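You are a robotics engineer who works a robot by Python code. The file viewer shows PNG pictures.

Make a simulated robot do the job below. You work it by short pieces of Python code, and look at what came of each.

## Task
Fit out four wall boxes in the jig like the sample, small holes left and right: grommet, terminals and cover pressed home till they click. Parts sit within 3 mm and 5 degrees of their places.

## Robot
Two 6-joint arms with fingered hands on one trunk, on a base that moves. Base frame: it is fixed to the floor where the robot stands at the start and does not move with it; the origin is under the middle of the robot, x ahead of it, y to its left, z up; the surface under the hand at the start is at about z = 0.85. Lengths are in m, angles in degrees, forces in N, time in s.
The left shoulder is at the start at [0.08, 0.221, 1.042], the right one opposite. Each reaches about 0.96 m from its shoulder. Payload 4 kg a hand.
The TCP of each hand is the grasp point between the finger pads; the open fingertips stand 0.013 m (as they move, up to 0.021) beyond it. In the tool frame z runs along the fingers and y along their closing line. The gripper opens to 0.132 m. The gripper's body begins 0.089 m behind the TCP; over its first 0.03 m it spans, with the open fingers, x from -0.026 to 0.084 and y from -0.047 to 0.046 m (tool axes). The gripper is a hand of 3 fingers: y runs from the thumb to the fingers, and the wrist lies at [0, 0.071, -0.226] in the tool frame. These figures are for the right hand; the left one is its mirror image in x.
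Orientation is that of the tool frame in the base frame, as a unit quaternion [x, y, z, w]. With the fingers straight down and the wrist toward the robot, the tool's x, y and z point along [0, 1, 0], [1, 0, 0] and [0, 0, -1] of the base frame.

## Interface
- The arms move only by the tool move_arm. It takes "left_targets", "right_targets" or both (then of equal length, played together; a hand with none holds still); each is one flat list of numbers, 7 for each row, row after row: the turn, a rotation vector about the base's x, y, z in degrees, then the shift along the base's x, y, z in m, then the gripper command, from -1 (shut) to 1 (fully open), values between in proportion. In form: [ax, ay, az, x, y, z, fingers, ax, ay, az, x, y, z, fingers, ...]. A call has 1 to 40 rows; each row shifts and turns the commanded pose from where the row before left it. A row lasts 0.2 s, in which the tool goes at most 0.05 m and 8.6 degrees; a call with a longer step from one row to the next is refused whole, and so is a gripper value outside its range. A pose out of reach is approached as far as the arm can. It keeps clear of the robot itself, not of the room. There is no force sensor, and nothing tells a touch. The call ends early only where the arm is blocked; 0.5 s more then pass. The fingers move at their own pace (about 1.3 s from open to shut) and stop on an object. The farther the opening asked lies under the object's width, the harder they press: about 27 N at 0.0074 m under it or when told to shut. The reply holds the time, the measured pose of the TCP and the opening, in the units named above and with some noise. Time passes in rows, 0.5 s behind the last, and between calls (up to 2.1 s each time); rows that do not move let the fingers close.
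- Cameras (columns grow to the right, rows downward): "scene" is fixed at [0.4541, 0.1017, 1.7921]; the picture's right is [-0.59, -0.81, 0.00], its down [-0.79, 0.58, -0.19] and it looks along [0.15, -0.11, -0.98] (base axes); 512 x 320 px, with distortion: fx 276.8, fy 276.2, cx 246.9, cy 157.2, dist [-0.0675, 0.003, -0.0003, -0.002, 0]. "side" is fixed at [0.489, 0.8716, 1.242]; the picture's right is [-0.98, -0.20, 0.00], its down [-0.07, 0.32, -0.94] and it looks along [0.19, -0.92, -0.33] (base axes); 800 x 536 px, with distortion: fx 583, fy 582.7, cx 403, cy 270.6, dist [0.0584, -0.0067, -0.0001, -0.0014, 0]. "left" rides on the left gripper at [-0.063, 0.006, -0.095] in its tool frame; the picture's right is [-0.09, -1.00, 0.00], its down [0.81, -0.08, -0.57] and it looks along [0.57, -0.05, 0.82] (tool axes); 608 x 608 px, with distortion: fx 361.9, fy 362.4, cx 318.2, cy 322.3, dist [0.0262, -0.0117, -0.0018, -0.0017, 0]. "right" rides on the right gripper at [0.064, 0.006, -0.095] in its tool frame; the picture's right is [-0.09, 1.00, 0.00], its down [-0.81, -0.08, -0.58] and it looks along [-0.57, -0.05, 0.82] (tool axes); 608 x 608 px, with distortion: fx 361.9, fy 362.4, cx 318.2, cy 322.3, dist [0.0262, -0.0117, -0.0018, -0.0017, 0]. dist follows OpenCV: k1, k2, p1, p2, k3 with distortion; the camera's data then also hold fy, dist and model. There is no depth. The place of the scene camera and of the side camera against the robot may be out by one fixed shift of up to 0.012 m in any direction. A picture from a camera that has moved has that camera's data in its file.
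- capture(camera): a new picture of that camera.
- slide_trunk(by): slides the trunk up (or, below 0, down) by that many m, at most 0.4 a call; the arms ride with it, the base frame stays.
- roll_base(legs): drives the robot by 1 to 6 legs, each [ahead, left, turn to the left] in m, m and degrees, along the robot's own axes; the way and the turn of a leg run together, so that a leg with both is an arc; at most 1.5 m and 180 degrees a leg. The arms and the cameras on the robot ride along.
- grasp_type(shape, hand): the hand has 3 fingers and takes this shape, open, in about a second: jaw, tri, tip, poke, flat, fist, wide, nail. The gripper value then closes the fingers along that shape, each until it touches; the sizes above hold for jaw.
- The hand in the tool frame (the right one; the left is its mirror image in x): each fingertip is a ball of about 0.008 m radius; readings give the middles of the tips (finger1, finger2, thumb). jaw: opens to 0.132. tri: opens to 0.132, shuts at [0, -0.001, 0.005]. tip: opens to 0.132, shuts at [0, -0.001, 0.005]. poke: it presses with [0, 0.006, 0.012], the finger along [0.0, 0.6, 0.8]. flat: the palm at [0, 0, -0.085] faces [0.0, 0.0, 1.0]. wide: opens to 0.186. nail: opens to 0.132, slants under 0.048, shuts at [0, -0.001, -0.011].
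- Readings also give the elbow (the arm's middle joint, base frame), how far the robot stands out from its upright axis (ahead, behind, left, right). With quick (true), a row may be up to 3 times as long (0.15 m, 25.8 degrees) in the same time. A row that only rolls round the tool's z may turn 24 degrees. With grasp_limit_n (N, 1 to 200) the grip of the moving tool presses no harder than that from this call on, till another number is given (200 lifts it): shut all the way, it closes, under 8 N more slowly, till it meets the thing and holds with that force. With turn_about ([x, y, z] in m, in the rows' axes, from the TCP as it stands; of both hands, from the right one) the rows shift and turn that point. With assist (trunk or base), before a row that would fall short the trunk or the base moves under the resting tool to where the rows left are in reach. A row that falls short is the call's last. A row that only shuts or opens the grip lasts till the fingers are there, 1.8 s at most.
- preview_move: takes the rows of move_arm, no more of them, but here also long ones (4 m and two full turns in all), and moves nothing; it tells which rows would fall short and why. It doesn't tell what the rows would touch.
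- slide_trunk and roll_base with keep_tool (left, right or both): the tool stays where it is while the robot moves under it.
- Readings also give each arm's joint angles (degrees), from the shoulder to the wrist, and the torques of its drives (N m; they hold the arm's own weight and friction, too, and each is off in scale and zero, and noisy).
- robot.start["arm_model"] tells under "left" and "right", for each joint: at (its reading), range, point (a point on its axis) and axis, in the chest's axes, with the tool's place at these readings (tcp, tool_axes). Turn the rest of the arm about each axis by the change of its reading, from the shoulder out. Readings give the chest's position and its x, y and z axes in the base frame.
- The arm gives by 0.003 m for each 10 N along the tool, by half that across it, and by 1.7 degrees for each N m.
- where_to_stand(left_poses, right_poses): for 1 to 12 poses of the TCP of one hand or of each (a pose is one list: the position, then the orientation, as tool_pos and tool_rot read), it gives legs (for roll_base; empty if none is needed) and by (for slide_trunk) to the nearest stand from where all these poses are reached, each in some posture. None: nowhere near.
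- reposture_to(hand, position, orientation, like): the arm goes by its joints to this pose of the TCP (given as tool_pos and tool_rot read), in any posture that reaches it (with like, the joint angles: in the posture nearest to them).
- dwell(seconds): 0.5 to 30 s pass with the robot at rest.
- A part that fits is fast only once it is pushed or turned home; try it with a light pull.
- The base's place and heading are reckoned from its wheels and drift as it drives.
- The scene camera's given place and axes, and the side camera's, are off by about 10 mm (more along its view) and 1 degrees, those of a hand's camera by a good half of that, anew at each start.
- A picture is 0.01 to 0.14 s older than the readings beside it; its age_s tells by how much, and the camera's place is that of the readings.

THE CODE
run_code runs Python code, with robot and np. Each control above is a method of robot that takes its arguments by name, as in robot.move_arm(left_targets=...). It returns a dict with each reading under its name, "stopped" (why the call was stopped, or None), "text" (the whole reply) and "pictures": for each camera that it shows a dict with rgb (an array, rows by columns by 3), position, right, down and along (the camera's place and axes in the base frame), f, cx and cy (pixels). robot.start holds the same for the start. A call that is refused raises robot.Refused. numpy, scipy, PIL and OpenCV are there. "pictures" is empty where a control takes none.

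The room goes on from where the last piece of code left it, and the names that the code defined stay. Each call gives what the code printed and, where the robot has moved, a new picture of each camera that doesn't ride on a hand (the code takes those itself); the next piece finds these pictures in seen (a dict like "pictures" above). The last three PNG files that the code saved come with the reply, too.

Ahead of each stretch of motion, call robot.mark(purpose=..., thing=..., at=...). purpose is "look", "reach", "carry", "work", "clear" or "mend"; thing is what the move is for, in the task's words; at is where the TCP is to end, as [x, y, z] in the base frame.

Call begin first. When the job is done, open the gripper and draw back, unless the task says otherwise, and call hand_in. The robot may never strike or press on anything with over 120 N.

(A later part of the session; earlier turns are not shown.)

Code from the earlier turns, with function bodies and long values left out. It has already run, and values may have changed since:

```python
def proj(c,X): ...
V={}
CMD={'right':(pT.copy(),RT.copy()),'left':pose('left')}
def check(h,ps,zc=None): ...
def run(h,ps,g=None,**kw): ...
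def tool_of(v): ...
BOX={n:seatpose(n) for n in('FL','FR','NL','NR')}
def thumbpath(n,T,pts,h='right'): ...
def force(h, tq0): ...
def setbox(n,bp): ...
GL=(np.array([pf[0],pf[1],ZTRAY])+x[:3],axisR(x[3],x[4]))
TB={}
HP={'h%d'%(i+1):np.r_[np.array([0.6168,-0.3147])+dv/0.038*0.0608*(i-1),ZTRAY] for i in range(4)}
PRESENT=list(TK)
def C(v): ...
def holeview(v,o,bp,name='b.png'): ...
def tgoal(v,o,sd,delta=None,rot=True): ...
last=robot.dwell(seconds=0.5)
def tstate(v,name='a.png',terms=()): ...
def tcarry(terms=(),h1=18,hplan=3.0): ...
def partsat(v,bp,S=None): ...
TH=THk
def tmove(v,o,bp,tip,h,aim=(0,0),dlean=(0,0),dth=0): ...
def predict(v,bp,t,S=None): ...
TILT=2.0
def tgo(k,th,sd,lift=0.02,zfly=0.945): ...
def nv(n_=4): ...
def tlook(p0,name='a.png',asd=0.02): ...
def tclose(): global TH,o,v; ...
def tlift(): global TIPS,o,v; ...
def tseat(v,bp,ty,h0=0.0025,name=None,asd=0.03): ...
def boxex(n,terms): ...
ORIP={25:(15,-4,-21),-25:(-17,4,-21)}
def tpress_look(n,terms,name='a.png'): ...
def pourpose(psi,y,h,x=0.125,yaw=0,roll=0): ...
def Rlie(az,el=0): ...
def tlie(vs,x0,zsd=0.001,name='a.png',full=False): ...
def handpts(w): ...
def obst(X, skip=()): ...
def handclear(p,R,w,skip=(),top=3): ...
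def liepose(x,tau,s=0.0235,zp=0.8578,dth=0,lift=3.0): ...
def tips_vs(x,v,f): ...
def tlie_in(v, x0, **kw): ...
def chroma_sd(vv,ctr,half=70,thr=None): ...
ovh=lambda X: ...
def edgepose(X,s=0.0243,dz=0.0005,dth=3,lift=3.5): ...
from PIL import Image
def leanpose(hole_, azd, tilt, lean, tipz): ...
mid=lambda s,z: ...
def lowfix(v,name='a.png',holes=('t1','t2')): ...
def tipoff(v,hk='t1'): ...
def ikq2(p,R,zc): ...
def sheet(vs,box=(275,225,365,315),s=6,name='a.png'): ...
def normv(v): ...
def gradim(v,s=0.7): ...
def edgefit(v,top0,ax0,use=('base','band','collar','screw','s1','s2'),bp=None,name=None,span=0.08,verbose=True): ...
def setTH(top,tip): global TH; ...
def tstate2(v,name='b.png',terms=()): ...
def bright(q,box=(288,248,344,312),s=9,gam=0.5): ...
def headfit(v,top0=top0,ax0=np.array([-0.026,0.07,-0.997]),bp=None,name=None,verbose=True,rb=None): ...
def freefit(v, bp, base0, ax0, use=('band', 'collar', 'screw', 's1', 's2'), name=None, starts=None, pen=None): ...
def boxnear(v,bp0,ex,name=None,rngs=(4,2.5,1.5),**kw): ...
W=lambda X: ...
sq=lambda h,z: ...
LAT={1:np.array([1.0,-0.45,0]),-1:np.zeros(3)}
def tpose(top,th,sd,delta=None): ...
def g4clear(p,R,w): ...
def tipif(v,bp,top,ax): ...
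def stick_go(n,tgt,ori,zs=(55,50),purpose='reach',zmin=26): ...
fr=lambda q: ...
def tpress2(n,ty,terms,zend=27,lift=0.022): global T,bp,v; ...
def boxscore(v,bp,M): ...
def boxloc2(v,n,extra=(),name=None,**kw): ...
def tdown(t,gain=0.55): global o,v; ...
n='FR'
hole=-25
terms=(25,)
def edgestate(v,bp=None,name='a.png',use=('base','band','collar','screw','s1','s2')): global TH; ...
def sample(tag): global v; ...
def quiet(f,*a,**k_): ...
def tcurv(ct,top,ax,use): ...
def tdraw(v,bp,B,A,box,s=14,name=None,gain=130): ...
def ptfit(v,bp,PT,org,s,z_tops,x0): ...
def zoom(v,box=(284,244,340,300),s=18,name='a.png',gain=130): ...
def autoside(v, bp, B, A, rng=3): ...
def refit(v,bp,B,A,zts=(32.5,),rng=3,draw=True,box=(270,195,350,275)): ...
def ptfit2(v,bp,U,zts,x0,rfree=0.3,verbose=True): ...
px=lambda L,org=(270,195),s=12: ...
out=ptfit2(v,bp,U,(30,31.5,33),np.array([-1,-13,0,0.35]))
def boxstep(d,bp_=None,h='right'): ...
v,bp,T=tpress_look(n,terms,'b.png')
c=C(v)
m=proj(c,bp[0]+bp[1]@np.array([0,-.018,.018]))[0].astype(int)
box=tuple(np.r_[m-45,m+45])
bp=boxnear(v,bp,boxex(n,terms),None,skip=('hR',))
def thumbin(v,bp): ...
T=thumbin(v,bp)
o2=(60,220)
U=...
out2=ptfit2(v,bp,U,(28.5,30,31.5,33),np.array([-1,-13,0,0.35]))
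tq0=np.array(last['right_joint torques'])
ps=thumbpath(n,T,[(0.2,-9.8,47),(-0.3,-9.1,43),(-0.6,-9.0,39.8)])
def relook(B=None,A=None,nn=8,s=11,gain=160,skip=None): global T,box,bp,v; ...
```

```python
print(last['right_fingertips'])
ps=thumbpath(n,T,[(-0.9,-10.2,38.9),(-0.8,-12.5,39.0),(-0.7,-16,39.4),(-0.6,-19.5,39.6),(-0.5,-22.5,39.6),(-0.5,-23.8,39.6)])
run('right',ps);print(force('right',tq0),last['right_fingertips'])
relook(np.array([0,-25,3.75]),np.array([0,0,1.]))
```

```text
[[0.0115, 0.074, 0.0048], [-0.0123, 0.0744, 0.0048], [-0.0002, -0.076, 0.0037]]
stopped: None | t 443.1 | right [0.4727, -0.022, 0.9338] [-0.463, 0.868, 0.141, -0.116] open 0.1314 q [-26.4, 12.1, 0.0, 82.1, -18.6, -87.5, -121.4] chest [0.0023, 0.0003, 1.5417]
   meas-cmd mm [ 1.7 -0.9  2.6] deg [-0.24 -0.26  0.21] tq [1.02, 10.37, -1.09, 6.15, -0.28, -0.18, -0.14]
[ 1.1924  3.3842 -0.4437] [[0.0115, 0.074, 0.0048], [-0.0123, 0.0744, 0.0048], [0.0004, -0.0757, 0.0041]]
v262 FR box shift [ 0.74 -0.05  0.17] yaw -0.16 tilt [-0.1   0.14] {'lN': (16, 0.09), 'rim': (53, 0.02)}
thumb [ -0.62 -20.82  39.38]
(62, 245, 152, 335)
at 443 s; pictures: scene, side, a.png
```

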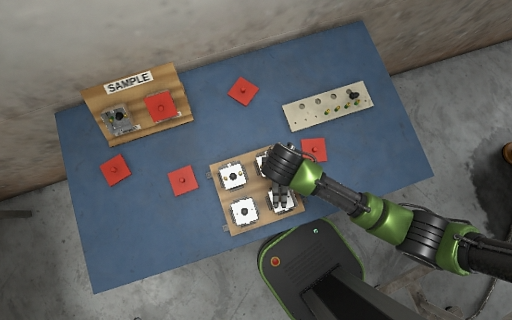

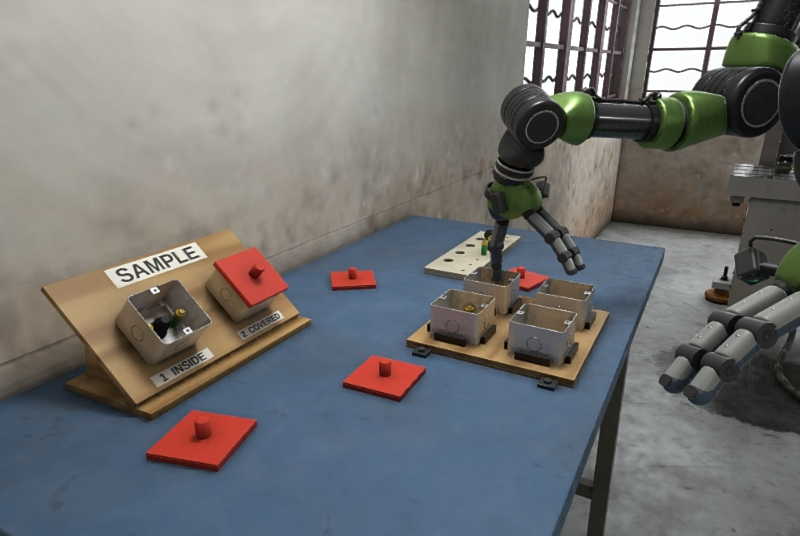

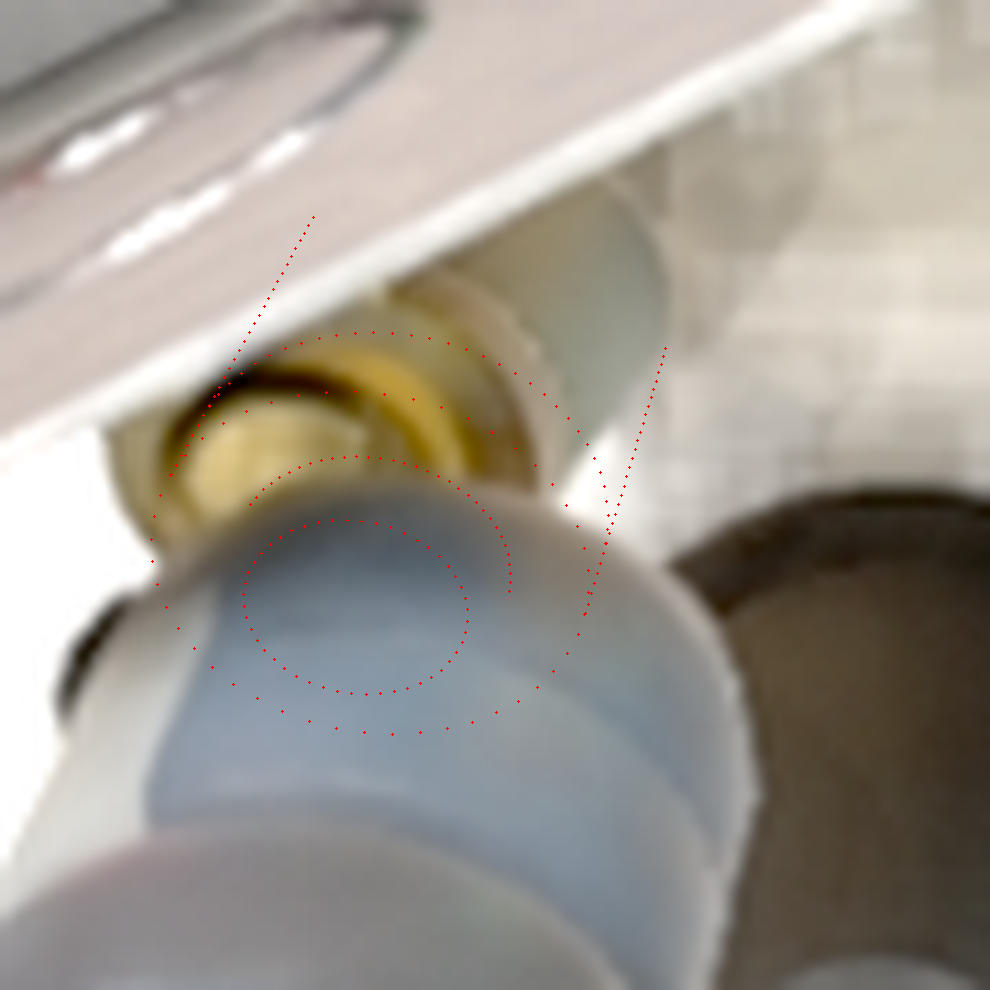

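```python
ps=thumbpath(n,T,[(-0.6,-19.3,41),(-0.4,-19.5,45),(0,-21.5,49)])
run('right',ps);print(force('right',tq0),last['right_fingertips'])
relook(np.array([0,-25,3.75]),np.array([0,0,1.]))
```

```text
stopped: None | t 444.1 | right [0.4734, -0.0242, 0.942] [-0.461, 0.868, 0.141, -0.117] open 0.1314 q [-26.2, 12.0, 0.0, 83.6, -18.6, -89.0, -121.9] chest [0.0022, -0.0002, 1.5417]
   meas-cmd mm [ 1.9 -2.2  1.1] deg [-0.32 -0.13  0.03] tq [-0.51, 11.61, -1.29, 6.83, -0.12, -0.02, -0.02]
[ 1.582   0.3836 -1.8269] [[0.0115, 0.074, 0.0048], [-0.0123, 0.0744, 0.0048], [0.0004, -0.0757, 0.0041]]
v263 FR box shift [-1.04  0.48  0.62] yaw -0.00 tilt [-0.1  0.1] {'lN': (16, 0.14), 'rim': (56, 0.02)}
thumb [ -0.04 -23.03  48.37]
(70, 241, 160, 331)
at 444 s; pictures: scene, side, a.png
```

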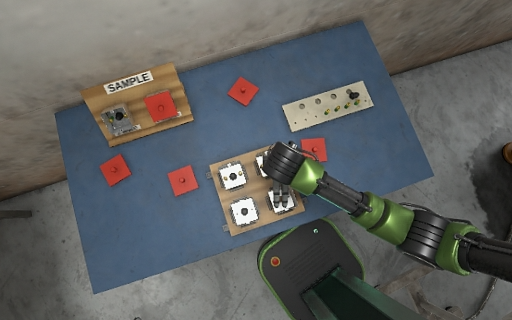

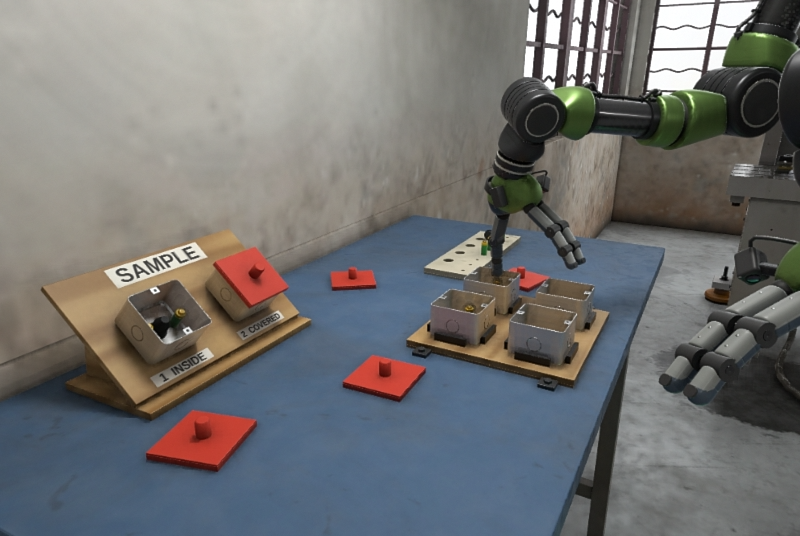

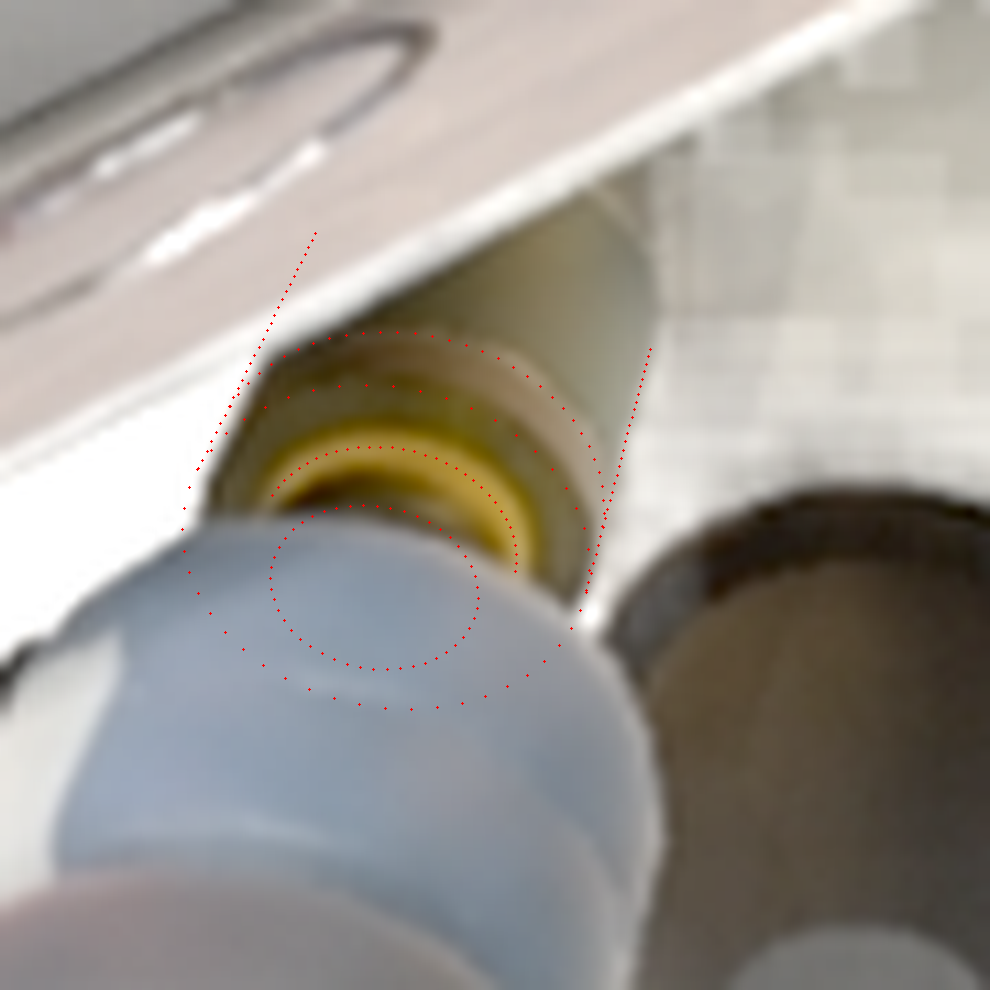

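```python
tseat(v,bp,-25,0.003)
tpress2(n,-25,terms)
```

```text
v263 terminal at y -25 base height 3.00 lean [ 0. -0.] off [0. 0.] res 0.00 n 0
stopped: None | t 445.6 | right [0.4721, -0.0246, 0.9283] [-0.46, 0.873, 0.126, -0.107] open 0.131 q [-26.9, 11.6, 0.0, 81.7, -20.5, -86.3, -120.0] chest [-0.0004, 0.001, 1.5418]
   meas-cmd mm [ 3.4 -2.7  8.8] deg [-1.38 -1.96 -0.3 ] tq [-0.32, 5.4, -1.52, 0.99, 0.97, 0.55, 0.15]
force [-2.142  -1.7357 18.5765]
v264 FR box shift [ 1.13 -0.43 -0.79] yaw 0.10 tilt [-0.67  0.03] {'lN': (16, 0.07), 'rim': (53, 0.04)}
   thumb [  0.14 -24.18  36.44]
v264 terminal at y -25 base height 2.00 lean [ 0. -0.] off [0. 0.] res 0.00 n 0
stopped: None | t 446.7 | right [0.4721, -0.0252, 0.9439] [-0.462, 0.868, 0.141, -0.116] open 0.132 q [-26.1, 11.7, 0.0, 84.1, -18.6, -89.2, -122.1] chest [0.003, 0.0003, 1.5414]
   meas-cmd mm [ 1.  -1.7  2.4] deg [-0.25 -0.24  0.11] tq [0.71, 11.81, -1.17, 6.15, -0.08, -0.02, -0.07]
v265 FR box shift [ 0.85  0.19 -0.75] yaw 0.11 tilt [-0.11  0.08] {'lN': (16, 0.1), 'rim': (56, 0.0)}
   thumb [ -1.06 -24.85  49.09]
v265 terminal at y -25 base height 61.35 lean [0. 0.] off [ 0. -0.] res 0.00 n 0
at 447 s; pictures: scene, side, a.png, b.png
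```

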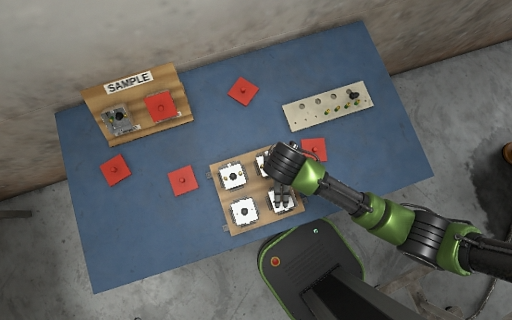

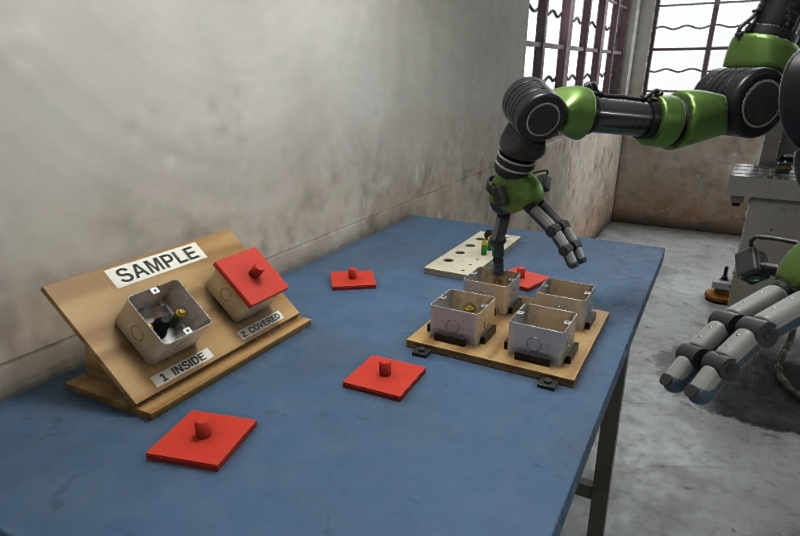

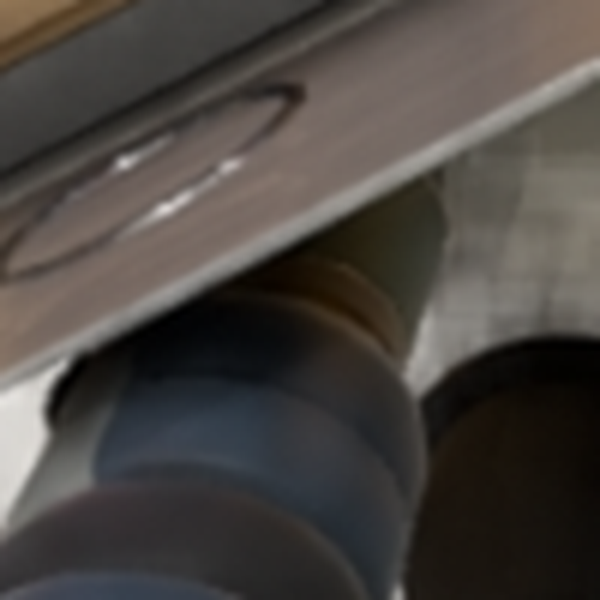

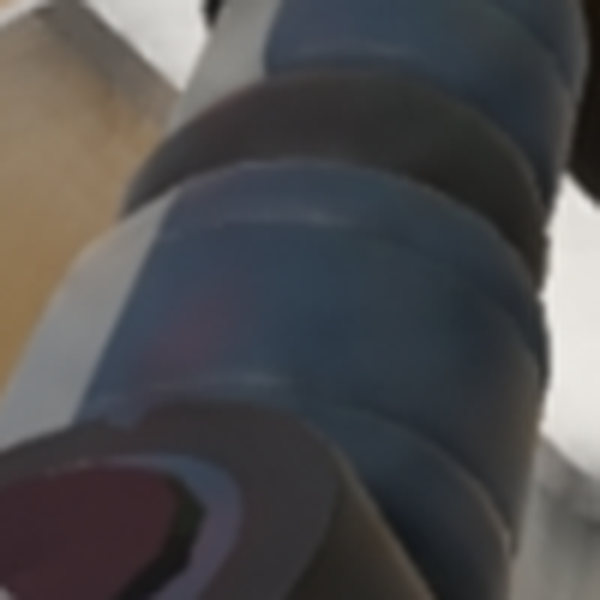

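```python
ims=[]
for vv,h in (('v263',3.75),('v265',1.4)):
    b_=boxnear(vv,bp,boxex(n,(25,-25)),None,skip=('hR','hL'))
    m=proj(C(vv),b_[0]+b_[1]@np.array([0,-.025,.018]))[0].astype(int)
    ims.append(tdraw(vv,b_,np.array([0,-25,h]),np.array([0,0,1.]),tuple(np.r_[m-32,m+32]),10,None,gain=160))
    tseat(vv,b_,25,0.002)
W_=Image.new('RGB',(1280,640));[W_.paste(im,(640*i,0)) for i,im in enumerate(ims)];W_.save('a.png')
m=proj(C(v),bp[0]+bp[1]@np.array([0,.025,.016]))[0].astype(int)
W_=Image.new('RGB',(1280,640));[W_.paste(tdraw(v,bp,np.array([0,25,h]),np.array([0,0,1.]),tuple(np.r_[m-32,m+32]),10,None,gain=160),(640*i,0)) for i,h in enumerate((1.4,2.85))];W_.save('b.png')
```

```text
v263 FR box shift [-0.84 -0.16  0.73] yaw -0.11 tilt [-0.09  0.1 ] {'lN': (16, 0.14), 'rim': (51, 0.05)}
v263 terminal at y 25 base height 2.89 lean [-0.9 -1.6] off [-0.01  0.03] res 0.10 n 59
v265 FR box shift [ 0.03  0.05 -0.06] yaw -0.00 tilt [-0.09  0.07] {'lN': (16, 0.1), 'rim': (50, 0.05)}
v265 terminal at y 25 base height -0.11 lean [5.4 4.8] off [-0.01  1.18] res 0.15 n 75
at 447 s; pictures: a.png, b.png
```

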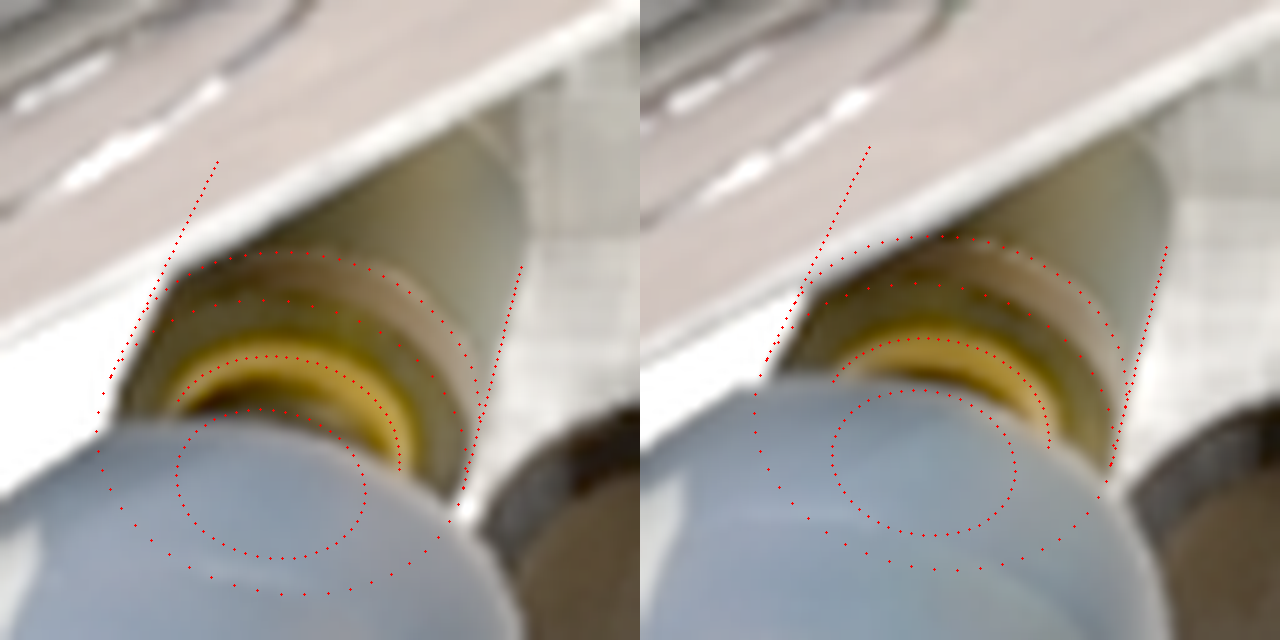

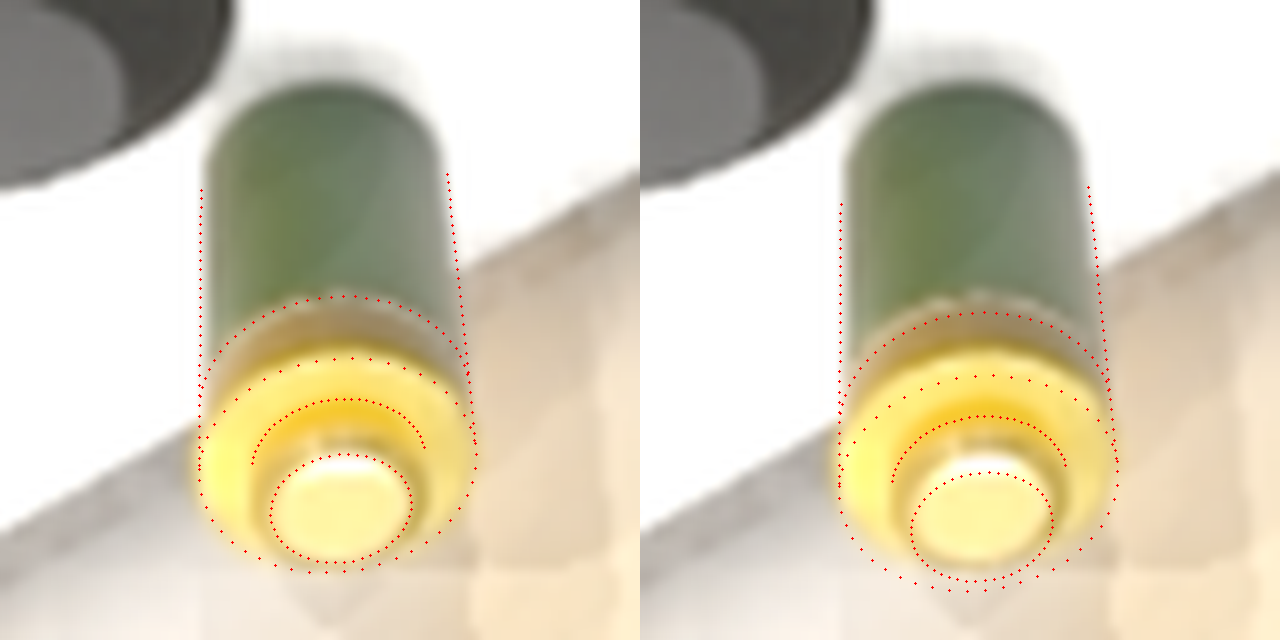

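```python
setbox('FR',bp)
print(PRESENT,{k_:TB[k_].round(4) for k_ in TB},{k_:HP[k_].round(4) for k_ in HP},GL,LAT,TILT)
```

```text
['t4', 't5', 't6', 't7'] {'t1': array([ 0.5988, -0.2014,  0.8622]), 't2': array([ 0.5879, -0.2378,  0.8622]), 't3': array([ 0.5769, -0.2742,  0.8622]), 't4': array([ 0.5659, -0.3106,  0.8622]), 't5': array([ 0.5549, -0.3469,  0.8622]), 't6': array([ 0.5439, -0.3833,  0.8622]), 't7': array([ 0.5329, -0.4197,  0.8622]), 't8': array([ 0.5219, -0.4561,  0.8622])} {'h1': array([ 0.6342, -0.2573,  0.8622]), 'h2': array([ 0.6168, -0.3148,  0.8622]), 'h3': array([ 0.5995, -0.3722,  0.8622]), 'h4': array([ 0.5822, -0.4297,  0.8622])} (array([ 0.5618, -0.4211,  0.8753]), array([[ 0.9528, -0.0396, -0.301 ],
       [-0.3036, -0.1242, -0.9447],
       [ 0.    ,  0.9915, -0.1303]])) {1: array([ 1.  , -0.45,  0.  ]), -1: array([0., 0., 0.])} 2.0
at 447 s; pictures: none, as the robot has not moved
```

```python
k,side,n,hole,terms='t7',-1,'NL',25,()
for th in (-30,-40,-50,-60):
    pd,Rp,_=tpose(TB[k]+[0,0,0.027],th,side);print(th,g4clear(pd,Rp,0.0155),end=' ');check('right',[(pd+[0,0,0.03],Rp),(pd,Rp)])
print(BOX['NL'],BOX['NR'])
print(np.degrees(np.arctan2(-CMD['right'][1][1,1],-CMD['right'][1][0,1])))
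```

```text
-30 -0.1 ik err 0.0017 min [  24.   10.   77.   -5.  -57. -172.] max [  24.   10.   82.   -4.  -52. -172.]
-40 1.5 ik err 0.0000 min [  23.   10.   77.  -12.  -59. -160.] max [  23.   10.   82.  -11.  -54. -158.]
-50 3.6 ik err 0.0000 min [  22.   10.   76.  -19.  -61. -147.] max [  22.   11.   82.  -18.  -56. -145.]
-60 6.1 ik err 0.0000 min [  21.   11.   75.  -25.  -65. -136.] max [  21.   11.   81.  -24.  -60. -133.]
(array([0.4562, 0.1112, 0.8623]), array([[ 0.9523,  0.3053,  0.    ],
       [-0.3053,  0.9523, -0.    ],
       [-0.    ,  0.    ,  1.    ]])) (array([ 0.4206, -0.0068,  0.8623]), array([[ 0.9576,  0.2882,  0.    ],
       [-0.2882,  0.9576, -0.    ],
       [-0.    ,  0.    ,  1.    ]]))
-34.826089199504864
at 447 s; pictures: none, as the robot has not moved
```

```python
tgo(k,-52,side,lift=0.02,zfly=0.955)
v,o=tlook(TB[k]);t=tgoal(v,o,side)
Image.fromarray(np.clip(V[v]['rgb']*1.4,0,255).astype(np.uint8)).save('b.png')
```

```text
ik err 0.0000 min [ -26.    5.   76.  -21.  -91. -145.] max [  21.   12.   95.  -18.  -57. -123.]
stopped: None | t 450.7 | right [0.5312, -0.4237, 0.9101] [-0.326, 0.944, 0.04, -0.012] open 0.0163 q [21.3, 10.5, 0.0, 79.5, -19.6, -60.1, -144.0] chest [0.0015, -0.0006, 1.5407]
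   meas-cmd mm [ 2.1 -1.6  2.5] deg [-0.19 -0.04  0.19] tq [-0.14, 11.07, -1.63, 7.03, -0.22, 0.37, 0.02]
v266 fix [1.4  0.31 1.17] [ 0.12  0.19 -0.01] ['e+', 'e-', 'f-', 'h1', 'h2', 'h3', 'st8'] 0.11
v266 terminal [ 0.5331 -0.4196  0.8622] axis [0.003 0.005 1.   ] lean 0.3 top in tool [-5.56  1.09 19.88] [-0.007  0.088 -0.996] res 0.12 n [29, 25, 27, 36]
   move [ -1.75   1.31 -16.48] top in tool [-5.56  1.09 19.88] want [-6.15  0.42  3.3 ]
at 451 s; pictures: scene, side, a.png, b.png
```

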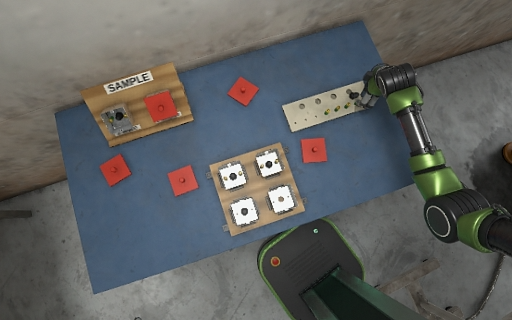

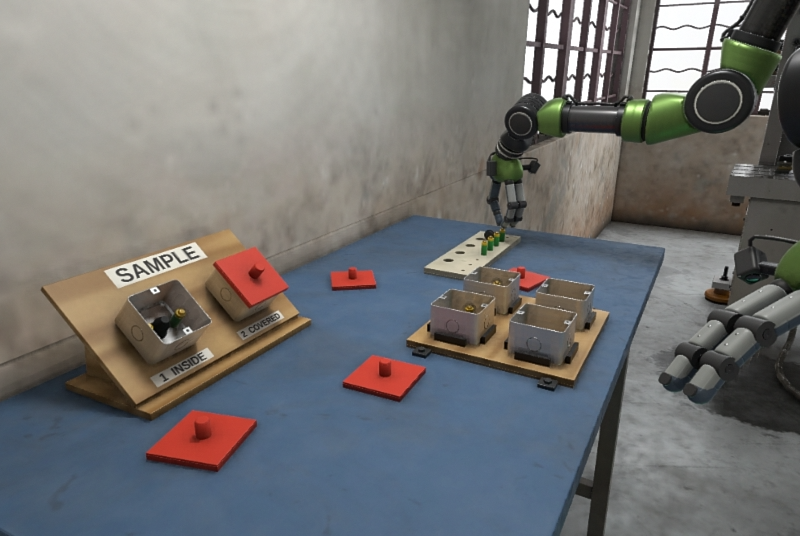

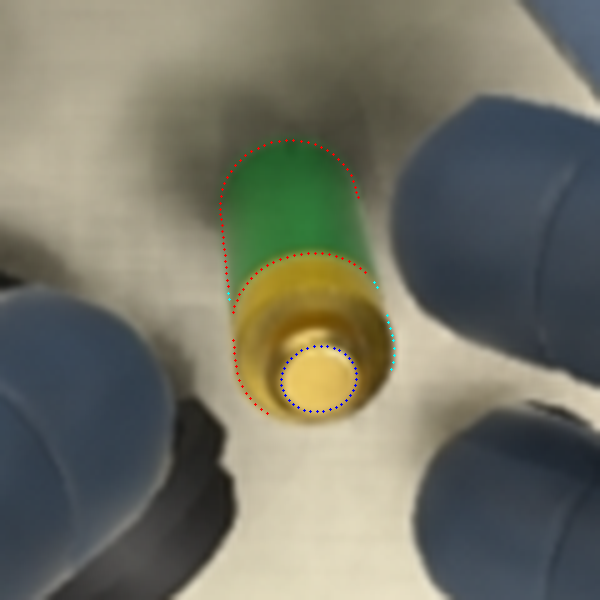

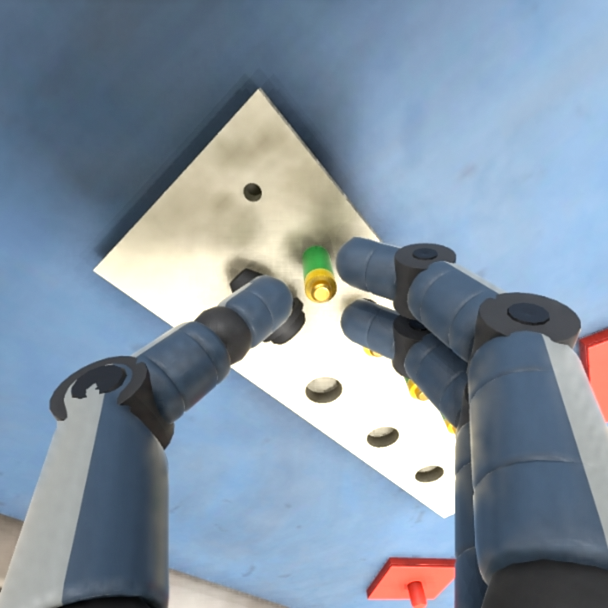

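```python
ok=tdown(t);print(ok)
if ok:
    f_=tclose()
    Tq=np.array([0,f_[2,0]]);Bq=np.array([-12,f_[1,0]]);top=(TH[0]+TH[1][:,2]*0.027)*1000;d=(Bq-Tq)/np.linalg.norm(Bq-Tq);print('off line',np.cross(d,top[:2]-Tq).round(2),'span',np.linalg.norm(Bq-Tq).round(2))
```

```text
stopped: None | t 451.7 | right [0.5291, -0.4221, 0.8922] [-0.326, 0.944, 0.04, -0.012] open 0.0163 q [21.3, 10.6, 0.0, 76.5, -20.2, -57.3, -142.8] chest [0.0015, -0.0006, 1.5407]
   meas-cmd mm [ 1.  -0.7  1.3] deg [-0.29  0.12  0.27] tq [-0.43, 12.38, -1.58, 6.6, -0.28, 0.48, -0.03]
v267 fix [ 0.96 -1.28 -0.59] [0.05 0.01 0.01] ['e+', 'e-', 'f-', 'h1', 'h2', 'h3', 't6', 'st8'] 0.12
v267 terminal [ 0.5331 -0.4197  0.8622] axis [0.001 0.003 1.   ] lean 0.2 top in tool [-6.51  0.39  2.02] [-0.006  0.087 -0.996] res 0.12 n [29, 51, 25, 36]
   move [0.37 0.12 1.27] top in tool [-6.51  0.39  2.02] want [-6.14  0.42  3.3 ]
stopped: None | t 452.3 | right [0.5282, -0.4215, 0.893] [-0.326, 0.944, 0.04, -0.012] open 0.0163 q [21.2, 10.5, 0.0, 76.7, -20.2, -57.5, -142.8] chest [0.0015, -0.0006, 1.5407]
   meas-cmd mm [-0.3 -0.2  0.8] deg [-0.29  0.12  0.27] tq [-0.81, 11.2, -0.71, 7.18, -0.19, 0.37, -0.01]
v268 fix [0.03 0.1  1.31] [ 0.15  0.29 -0.1 ] ['e+', 'e-', 'f-', 'h1', 'h2', 'h3', 'st8'] 0.11
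v268 terminal [ 0.5332 -0.4196  0.8622] axis [0.003 0.003 1.   ] lean 0.2 top in tool [-6.25  0.34  3.29] [-0.006  0.087 -0.996] res 0.12 n [28, 49, 27, 36]
   move [0.13 0.   0.  ] top in tool [-6.25  0.34  3.29] want [-6.14  0.42  3.3 ]
True
stopped: None | t 453.2 | right [0.5296, -0.4235, 0.8926] [-0.326, 0.944, 0.04, -0.012] open 0.0088 q [21.3, 10.6, 0.0, 76.6, -20.2, -57.5, -142.9] chest [0.0016, -0.0006, 1.5407]
   meas-cmd mm [ 1.1 -2.2  0.4] deg [-0.29  0.12  0.27] tq [0.23, 11.73, -1.44, 6.8, -0.18, 0.42, -0.01]
v269 fix [ 1.14 -0.34  0.65] [ 0.04  0.26 -0.09] ['e+', 'e-', 'f-', 'h1', 'h2', 'h3', 'st8'] 0.12
v269 terminal [ 0.5333 -0.4205  0.8622] axis [0.018 0.001 1.   ] lean 1.0 top in tool [-6.39  0.12  3.51] [-0.016  0.077 -0.997] res 0.12 n [19, 15, 18, 35]
(array([318.84, 320.4 ]), np.float64(2.92), 0.24)
   tips A,B,T (y,z) [[11.29, 3.75], [12.08, 5.56], [-12.67, 4.41]] read [ 11.3  11.8 -12.2]
off line 0.17 span 27.51
at 453 s; pictures: scene, side, a.png
```

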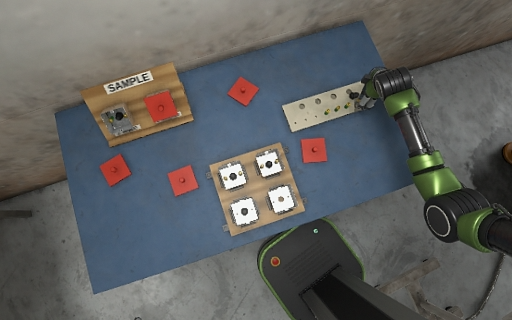

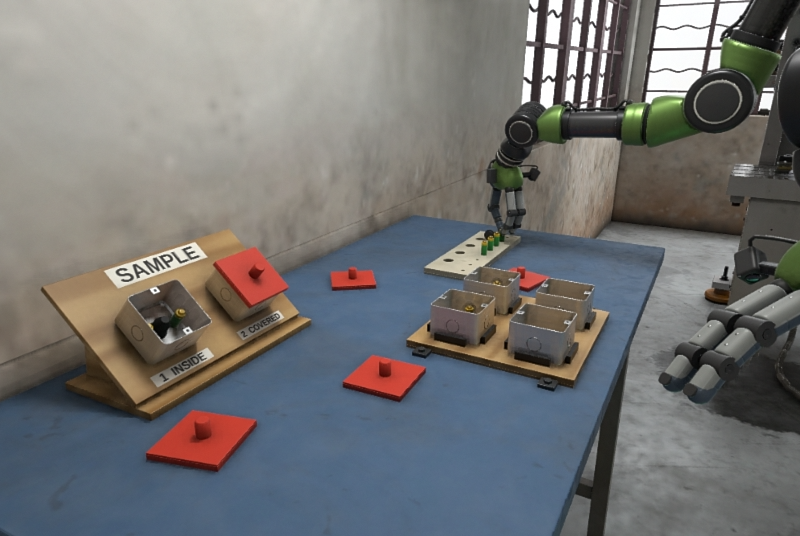

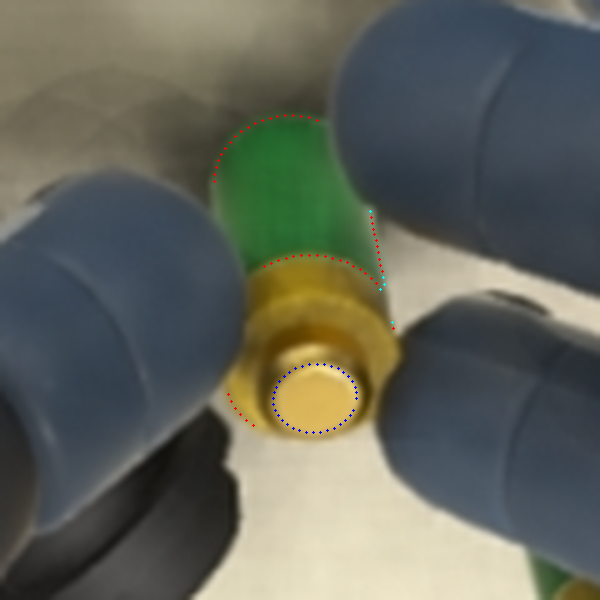

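```python
ok=tlift();print(ok,PRESENT)
```

```text
stopped: None | t 454.4 | right [0.5295, -0.4216, 0.9093] [-0.326, 0.944, 0.04, -0.012] open 0.0088 q [21.3, 10.2, 0.0, 79.7, -19.6, -60.0, -143.9] chest [0.0015, -0.0006, 1.5407]
   meas-cmd mm [ 1.  -0.3  1.1] deg [-0.29  0.12  0.27] tq [-0.01, 10.91, -1.01, 7.92, -0.19, 0.33, -0.08]
v270 fix [0.12 0.55 0.53] [-0.02  0.23 -0.04] ['e+', 'e-', 'f-', 'h1', 'h2', 'h3', 'st7', 'st8'] 0.09
v270 terminal [ 0.5329 -0.4201  0.8775] axis [0.021 0.012 1.   ] lean 1.4 top in tool [-6.48  0.29  3.52] [-0.025  0.084 -0.996] res 0.13 n [17, 12, 16, 32]
   screw (array([319.63, 320.69]), np.float64(2.91), 0.27)
   tips A,B,T (y,z) [[10.22, 3.79], [12.12, 5.59], [-12.37, 3.24]] read [ 10.5  11.8 -11.6]
True ['t4', 't5', 't6']
at 454 s; pictures: scene, side, a.png
```

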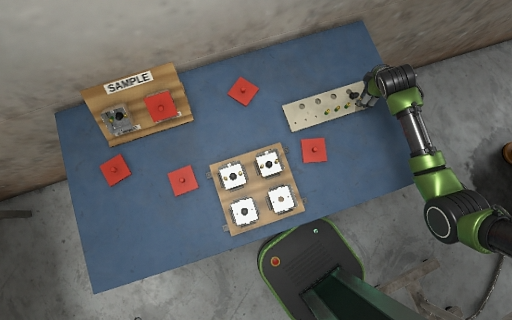

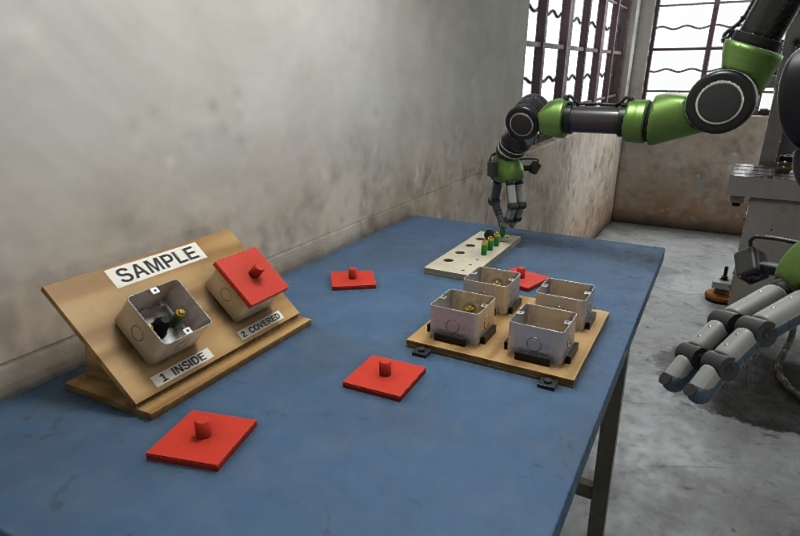

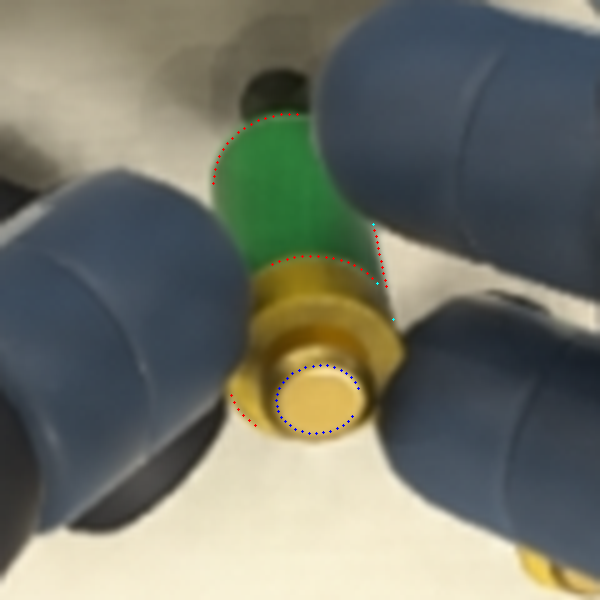

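```python
ps=tcarry(terms,h1=19,hplan=7)
run('right',ps)
v=nv(6);o,bp,tip=tstate(v,'a.png',terms);holeview(v,o,bp);print(partsat(v,bp))
```

```text
h 7 th, lean [21.5 -2.8 -1.6] [ 1.2 18.1 44.5] [[0.9, 1.7, 0.5], [-0.3, 0.5, -0.3]]
ik err 0.0000 min [ -47.   -1.   77.  -27.  -72. -147.] max [  21.   13.  103.  -18.  -62. -129.]
stopped: None | t 461.2 | right [0.467, 0.1292, 0.921] [0.73, -0.683, -0.022, 0.001] open 0.008 q [-46.4, 13.4, 0.0, 76.9, -27.0, -62.0, -130.0] chest [0.0017, 0.0014, 1.5411]
   meas-cmd mm [ 3.5 -0.8  1. ] deg [-0.2   0.14  0.01] tq [0.42, 11.91, -0.97, 7.36, -0.23, 0.25, -0.05]
v271 terminal [0.4661 0.1351 0.8897] axis [-0.023 -0.02   1.   ] lean 1.8 top in tool [-6.51 -0.2   3.48] [-0.012  0.055 -0.998] res 0.15 n [16, 17, 17, 35]
   screw (array([317.44, 320.93]), np.float64(3.05), 0.18)
v271 NL box moved (box axes) [ 1.54 -0.14  0.61] yaw 0.03 tilt [-0.17 -0.01] score 2290
   pin tip from hole [ 0.69  0.99 19.48] lean [-0.7 -1.5] tcp [ 2.6 19.  57. ] room [ 2.7 11.4  1.6] [1.5 9.2 2.4]
   hole by its own edge [ 0.04 -0.05] 0.04 0.54
[[11.7, 4.3, 14.2, 23.3], [20.1, 24.5, 13.4, 15.1], [12.8, 3.4, 15.1, 25.8]]
at 461 s; pictures: scene, side, a.png, b.png
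```

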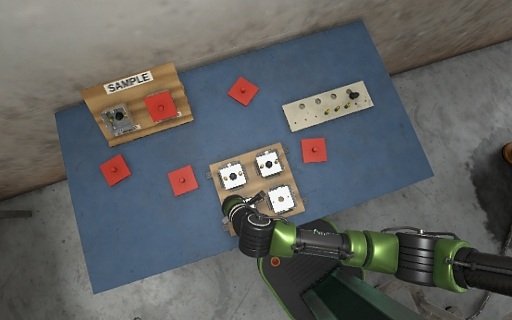

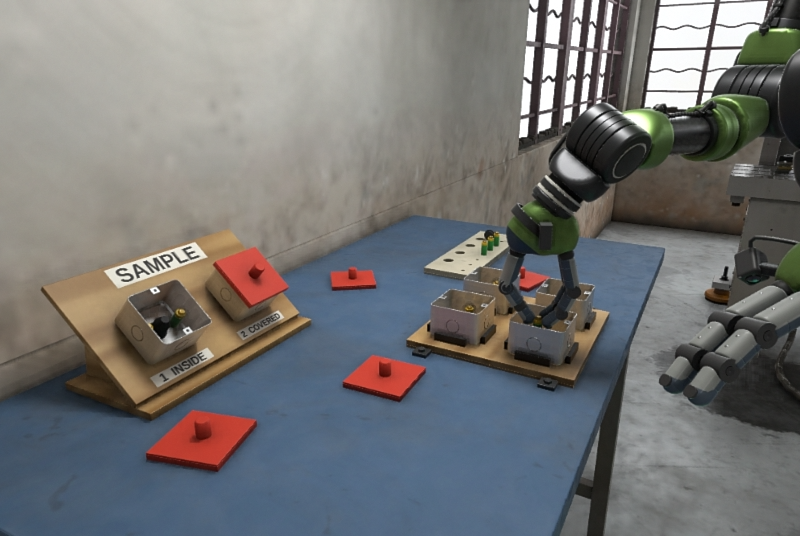

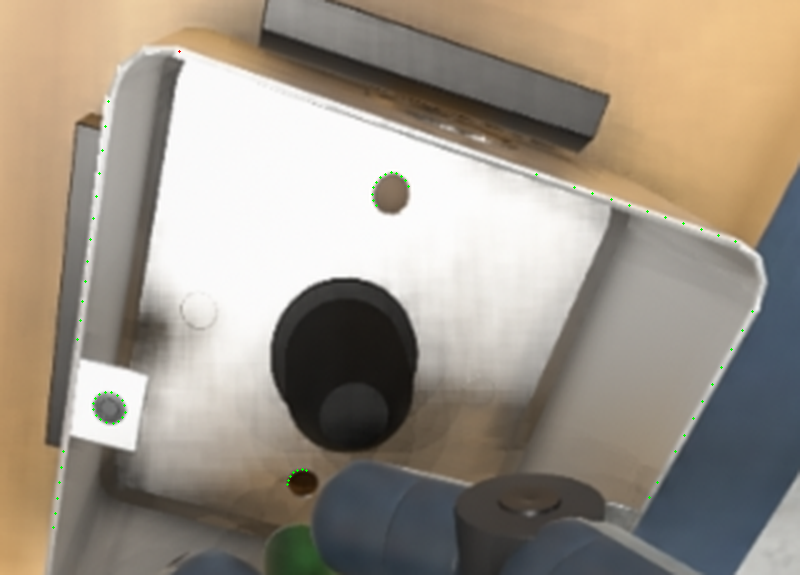

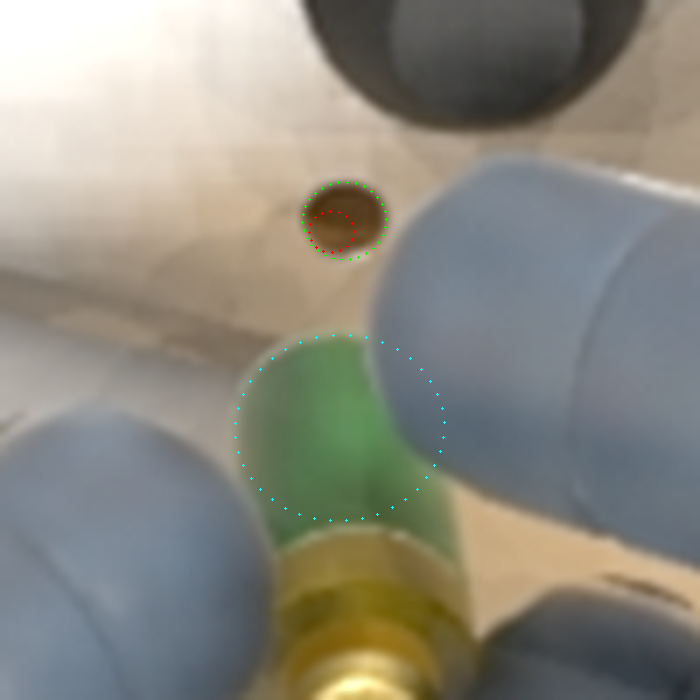

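```python
t=tmove(v,o,bp,tip,7.5,aim=(0,0.1));print(predict(v,bp,t),predict(v,bp,t,(15.7,13.8,14.4)))
p0=CMD['right'][0];d=t[0]-p0
run('right',[(p0+d*[0.8,0.8,0.4],t[1]),(p0+d*[1,1,0.8],t[1]),t])
v=nv(8);o,bp,tip=tstate(v,'a.png',terms);holeview(v,o,bp);print(partsat(v,bp),partsat(v,bp,(15.7,13.8,14.4)))
```

```text
[[4.7, 2.6, 12.4, 15.1], [12.2, 25.3, 4.8, 3.1], [4.7, 3.6, 8.4, 18.3]] [[2.4, 1.4, 12.5, 17.4], [10.1, 25.0, 3.5, 3.4], [3.8, 4.5, 7.6, 18.7]]
stopped: None | t 462.2 | right [0.4643, 0.1273, 0.9087] [0.73, -0.683, -0.022, 0.001] open 0.008 q [-46.3, 13.3, 0.0, 74.9, -27.5, -60.2, -129.0] chest [0.0017, 0.0014, 1.5411]
   meas-cmd mm [ 1.7 -2.   0.7] deg [-0.2   0.14  0.01] tq [-0.05, 11.9, -1.07, 6.45, -0.31, 0.42, 0.05]
v272 terminal [0.4642 0.1329 0.8761] axis [-0.028 -0.023  0.999] lean 2.1 top in tool [-6.47 -0.23  3.49] [-0.01   0.062 -0.998] res 0.10 n [17, 12, 14, 36]
   screw (array([317.46, 320.7 ]), np.float64(3.01), 0.13)
v272 NL box moved (box axes) [ 0.97 -0.43 -0.4 ] yaw 0.13 tilt [-0.06 -0.09] score 2474
   pin tip from hole [ 0.21 -1.35  6.87] lean [-1.1 -1.6] tcp [ 1.9 16.6 44.4] room [1.5 1.8 1. ] [-0.9  0.9  0.3]
   hole by its own edge [ 0.17 -0.2 ] 0.07 0.5
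[[4.5, 3.9, 11.0, 13.6], [11.9, 24.3, 4.3, 2.5], [4.2, 5.1, 6.8, 16.9]] [[2.1, 2.8, 11.1, 16.0], [9.7, 23.5, 2.9, 2.8], [3.4, 6.0, 6.0, 17.4]]
at 462 s; pictures: scene, side, a.png, b.png
```

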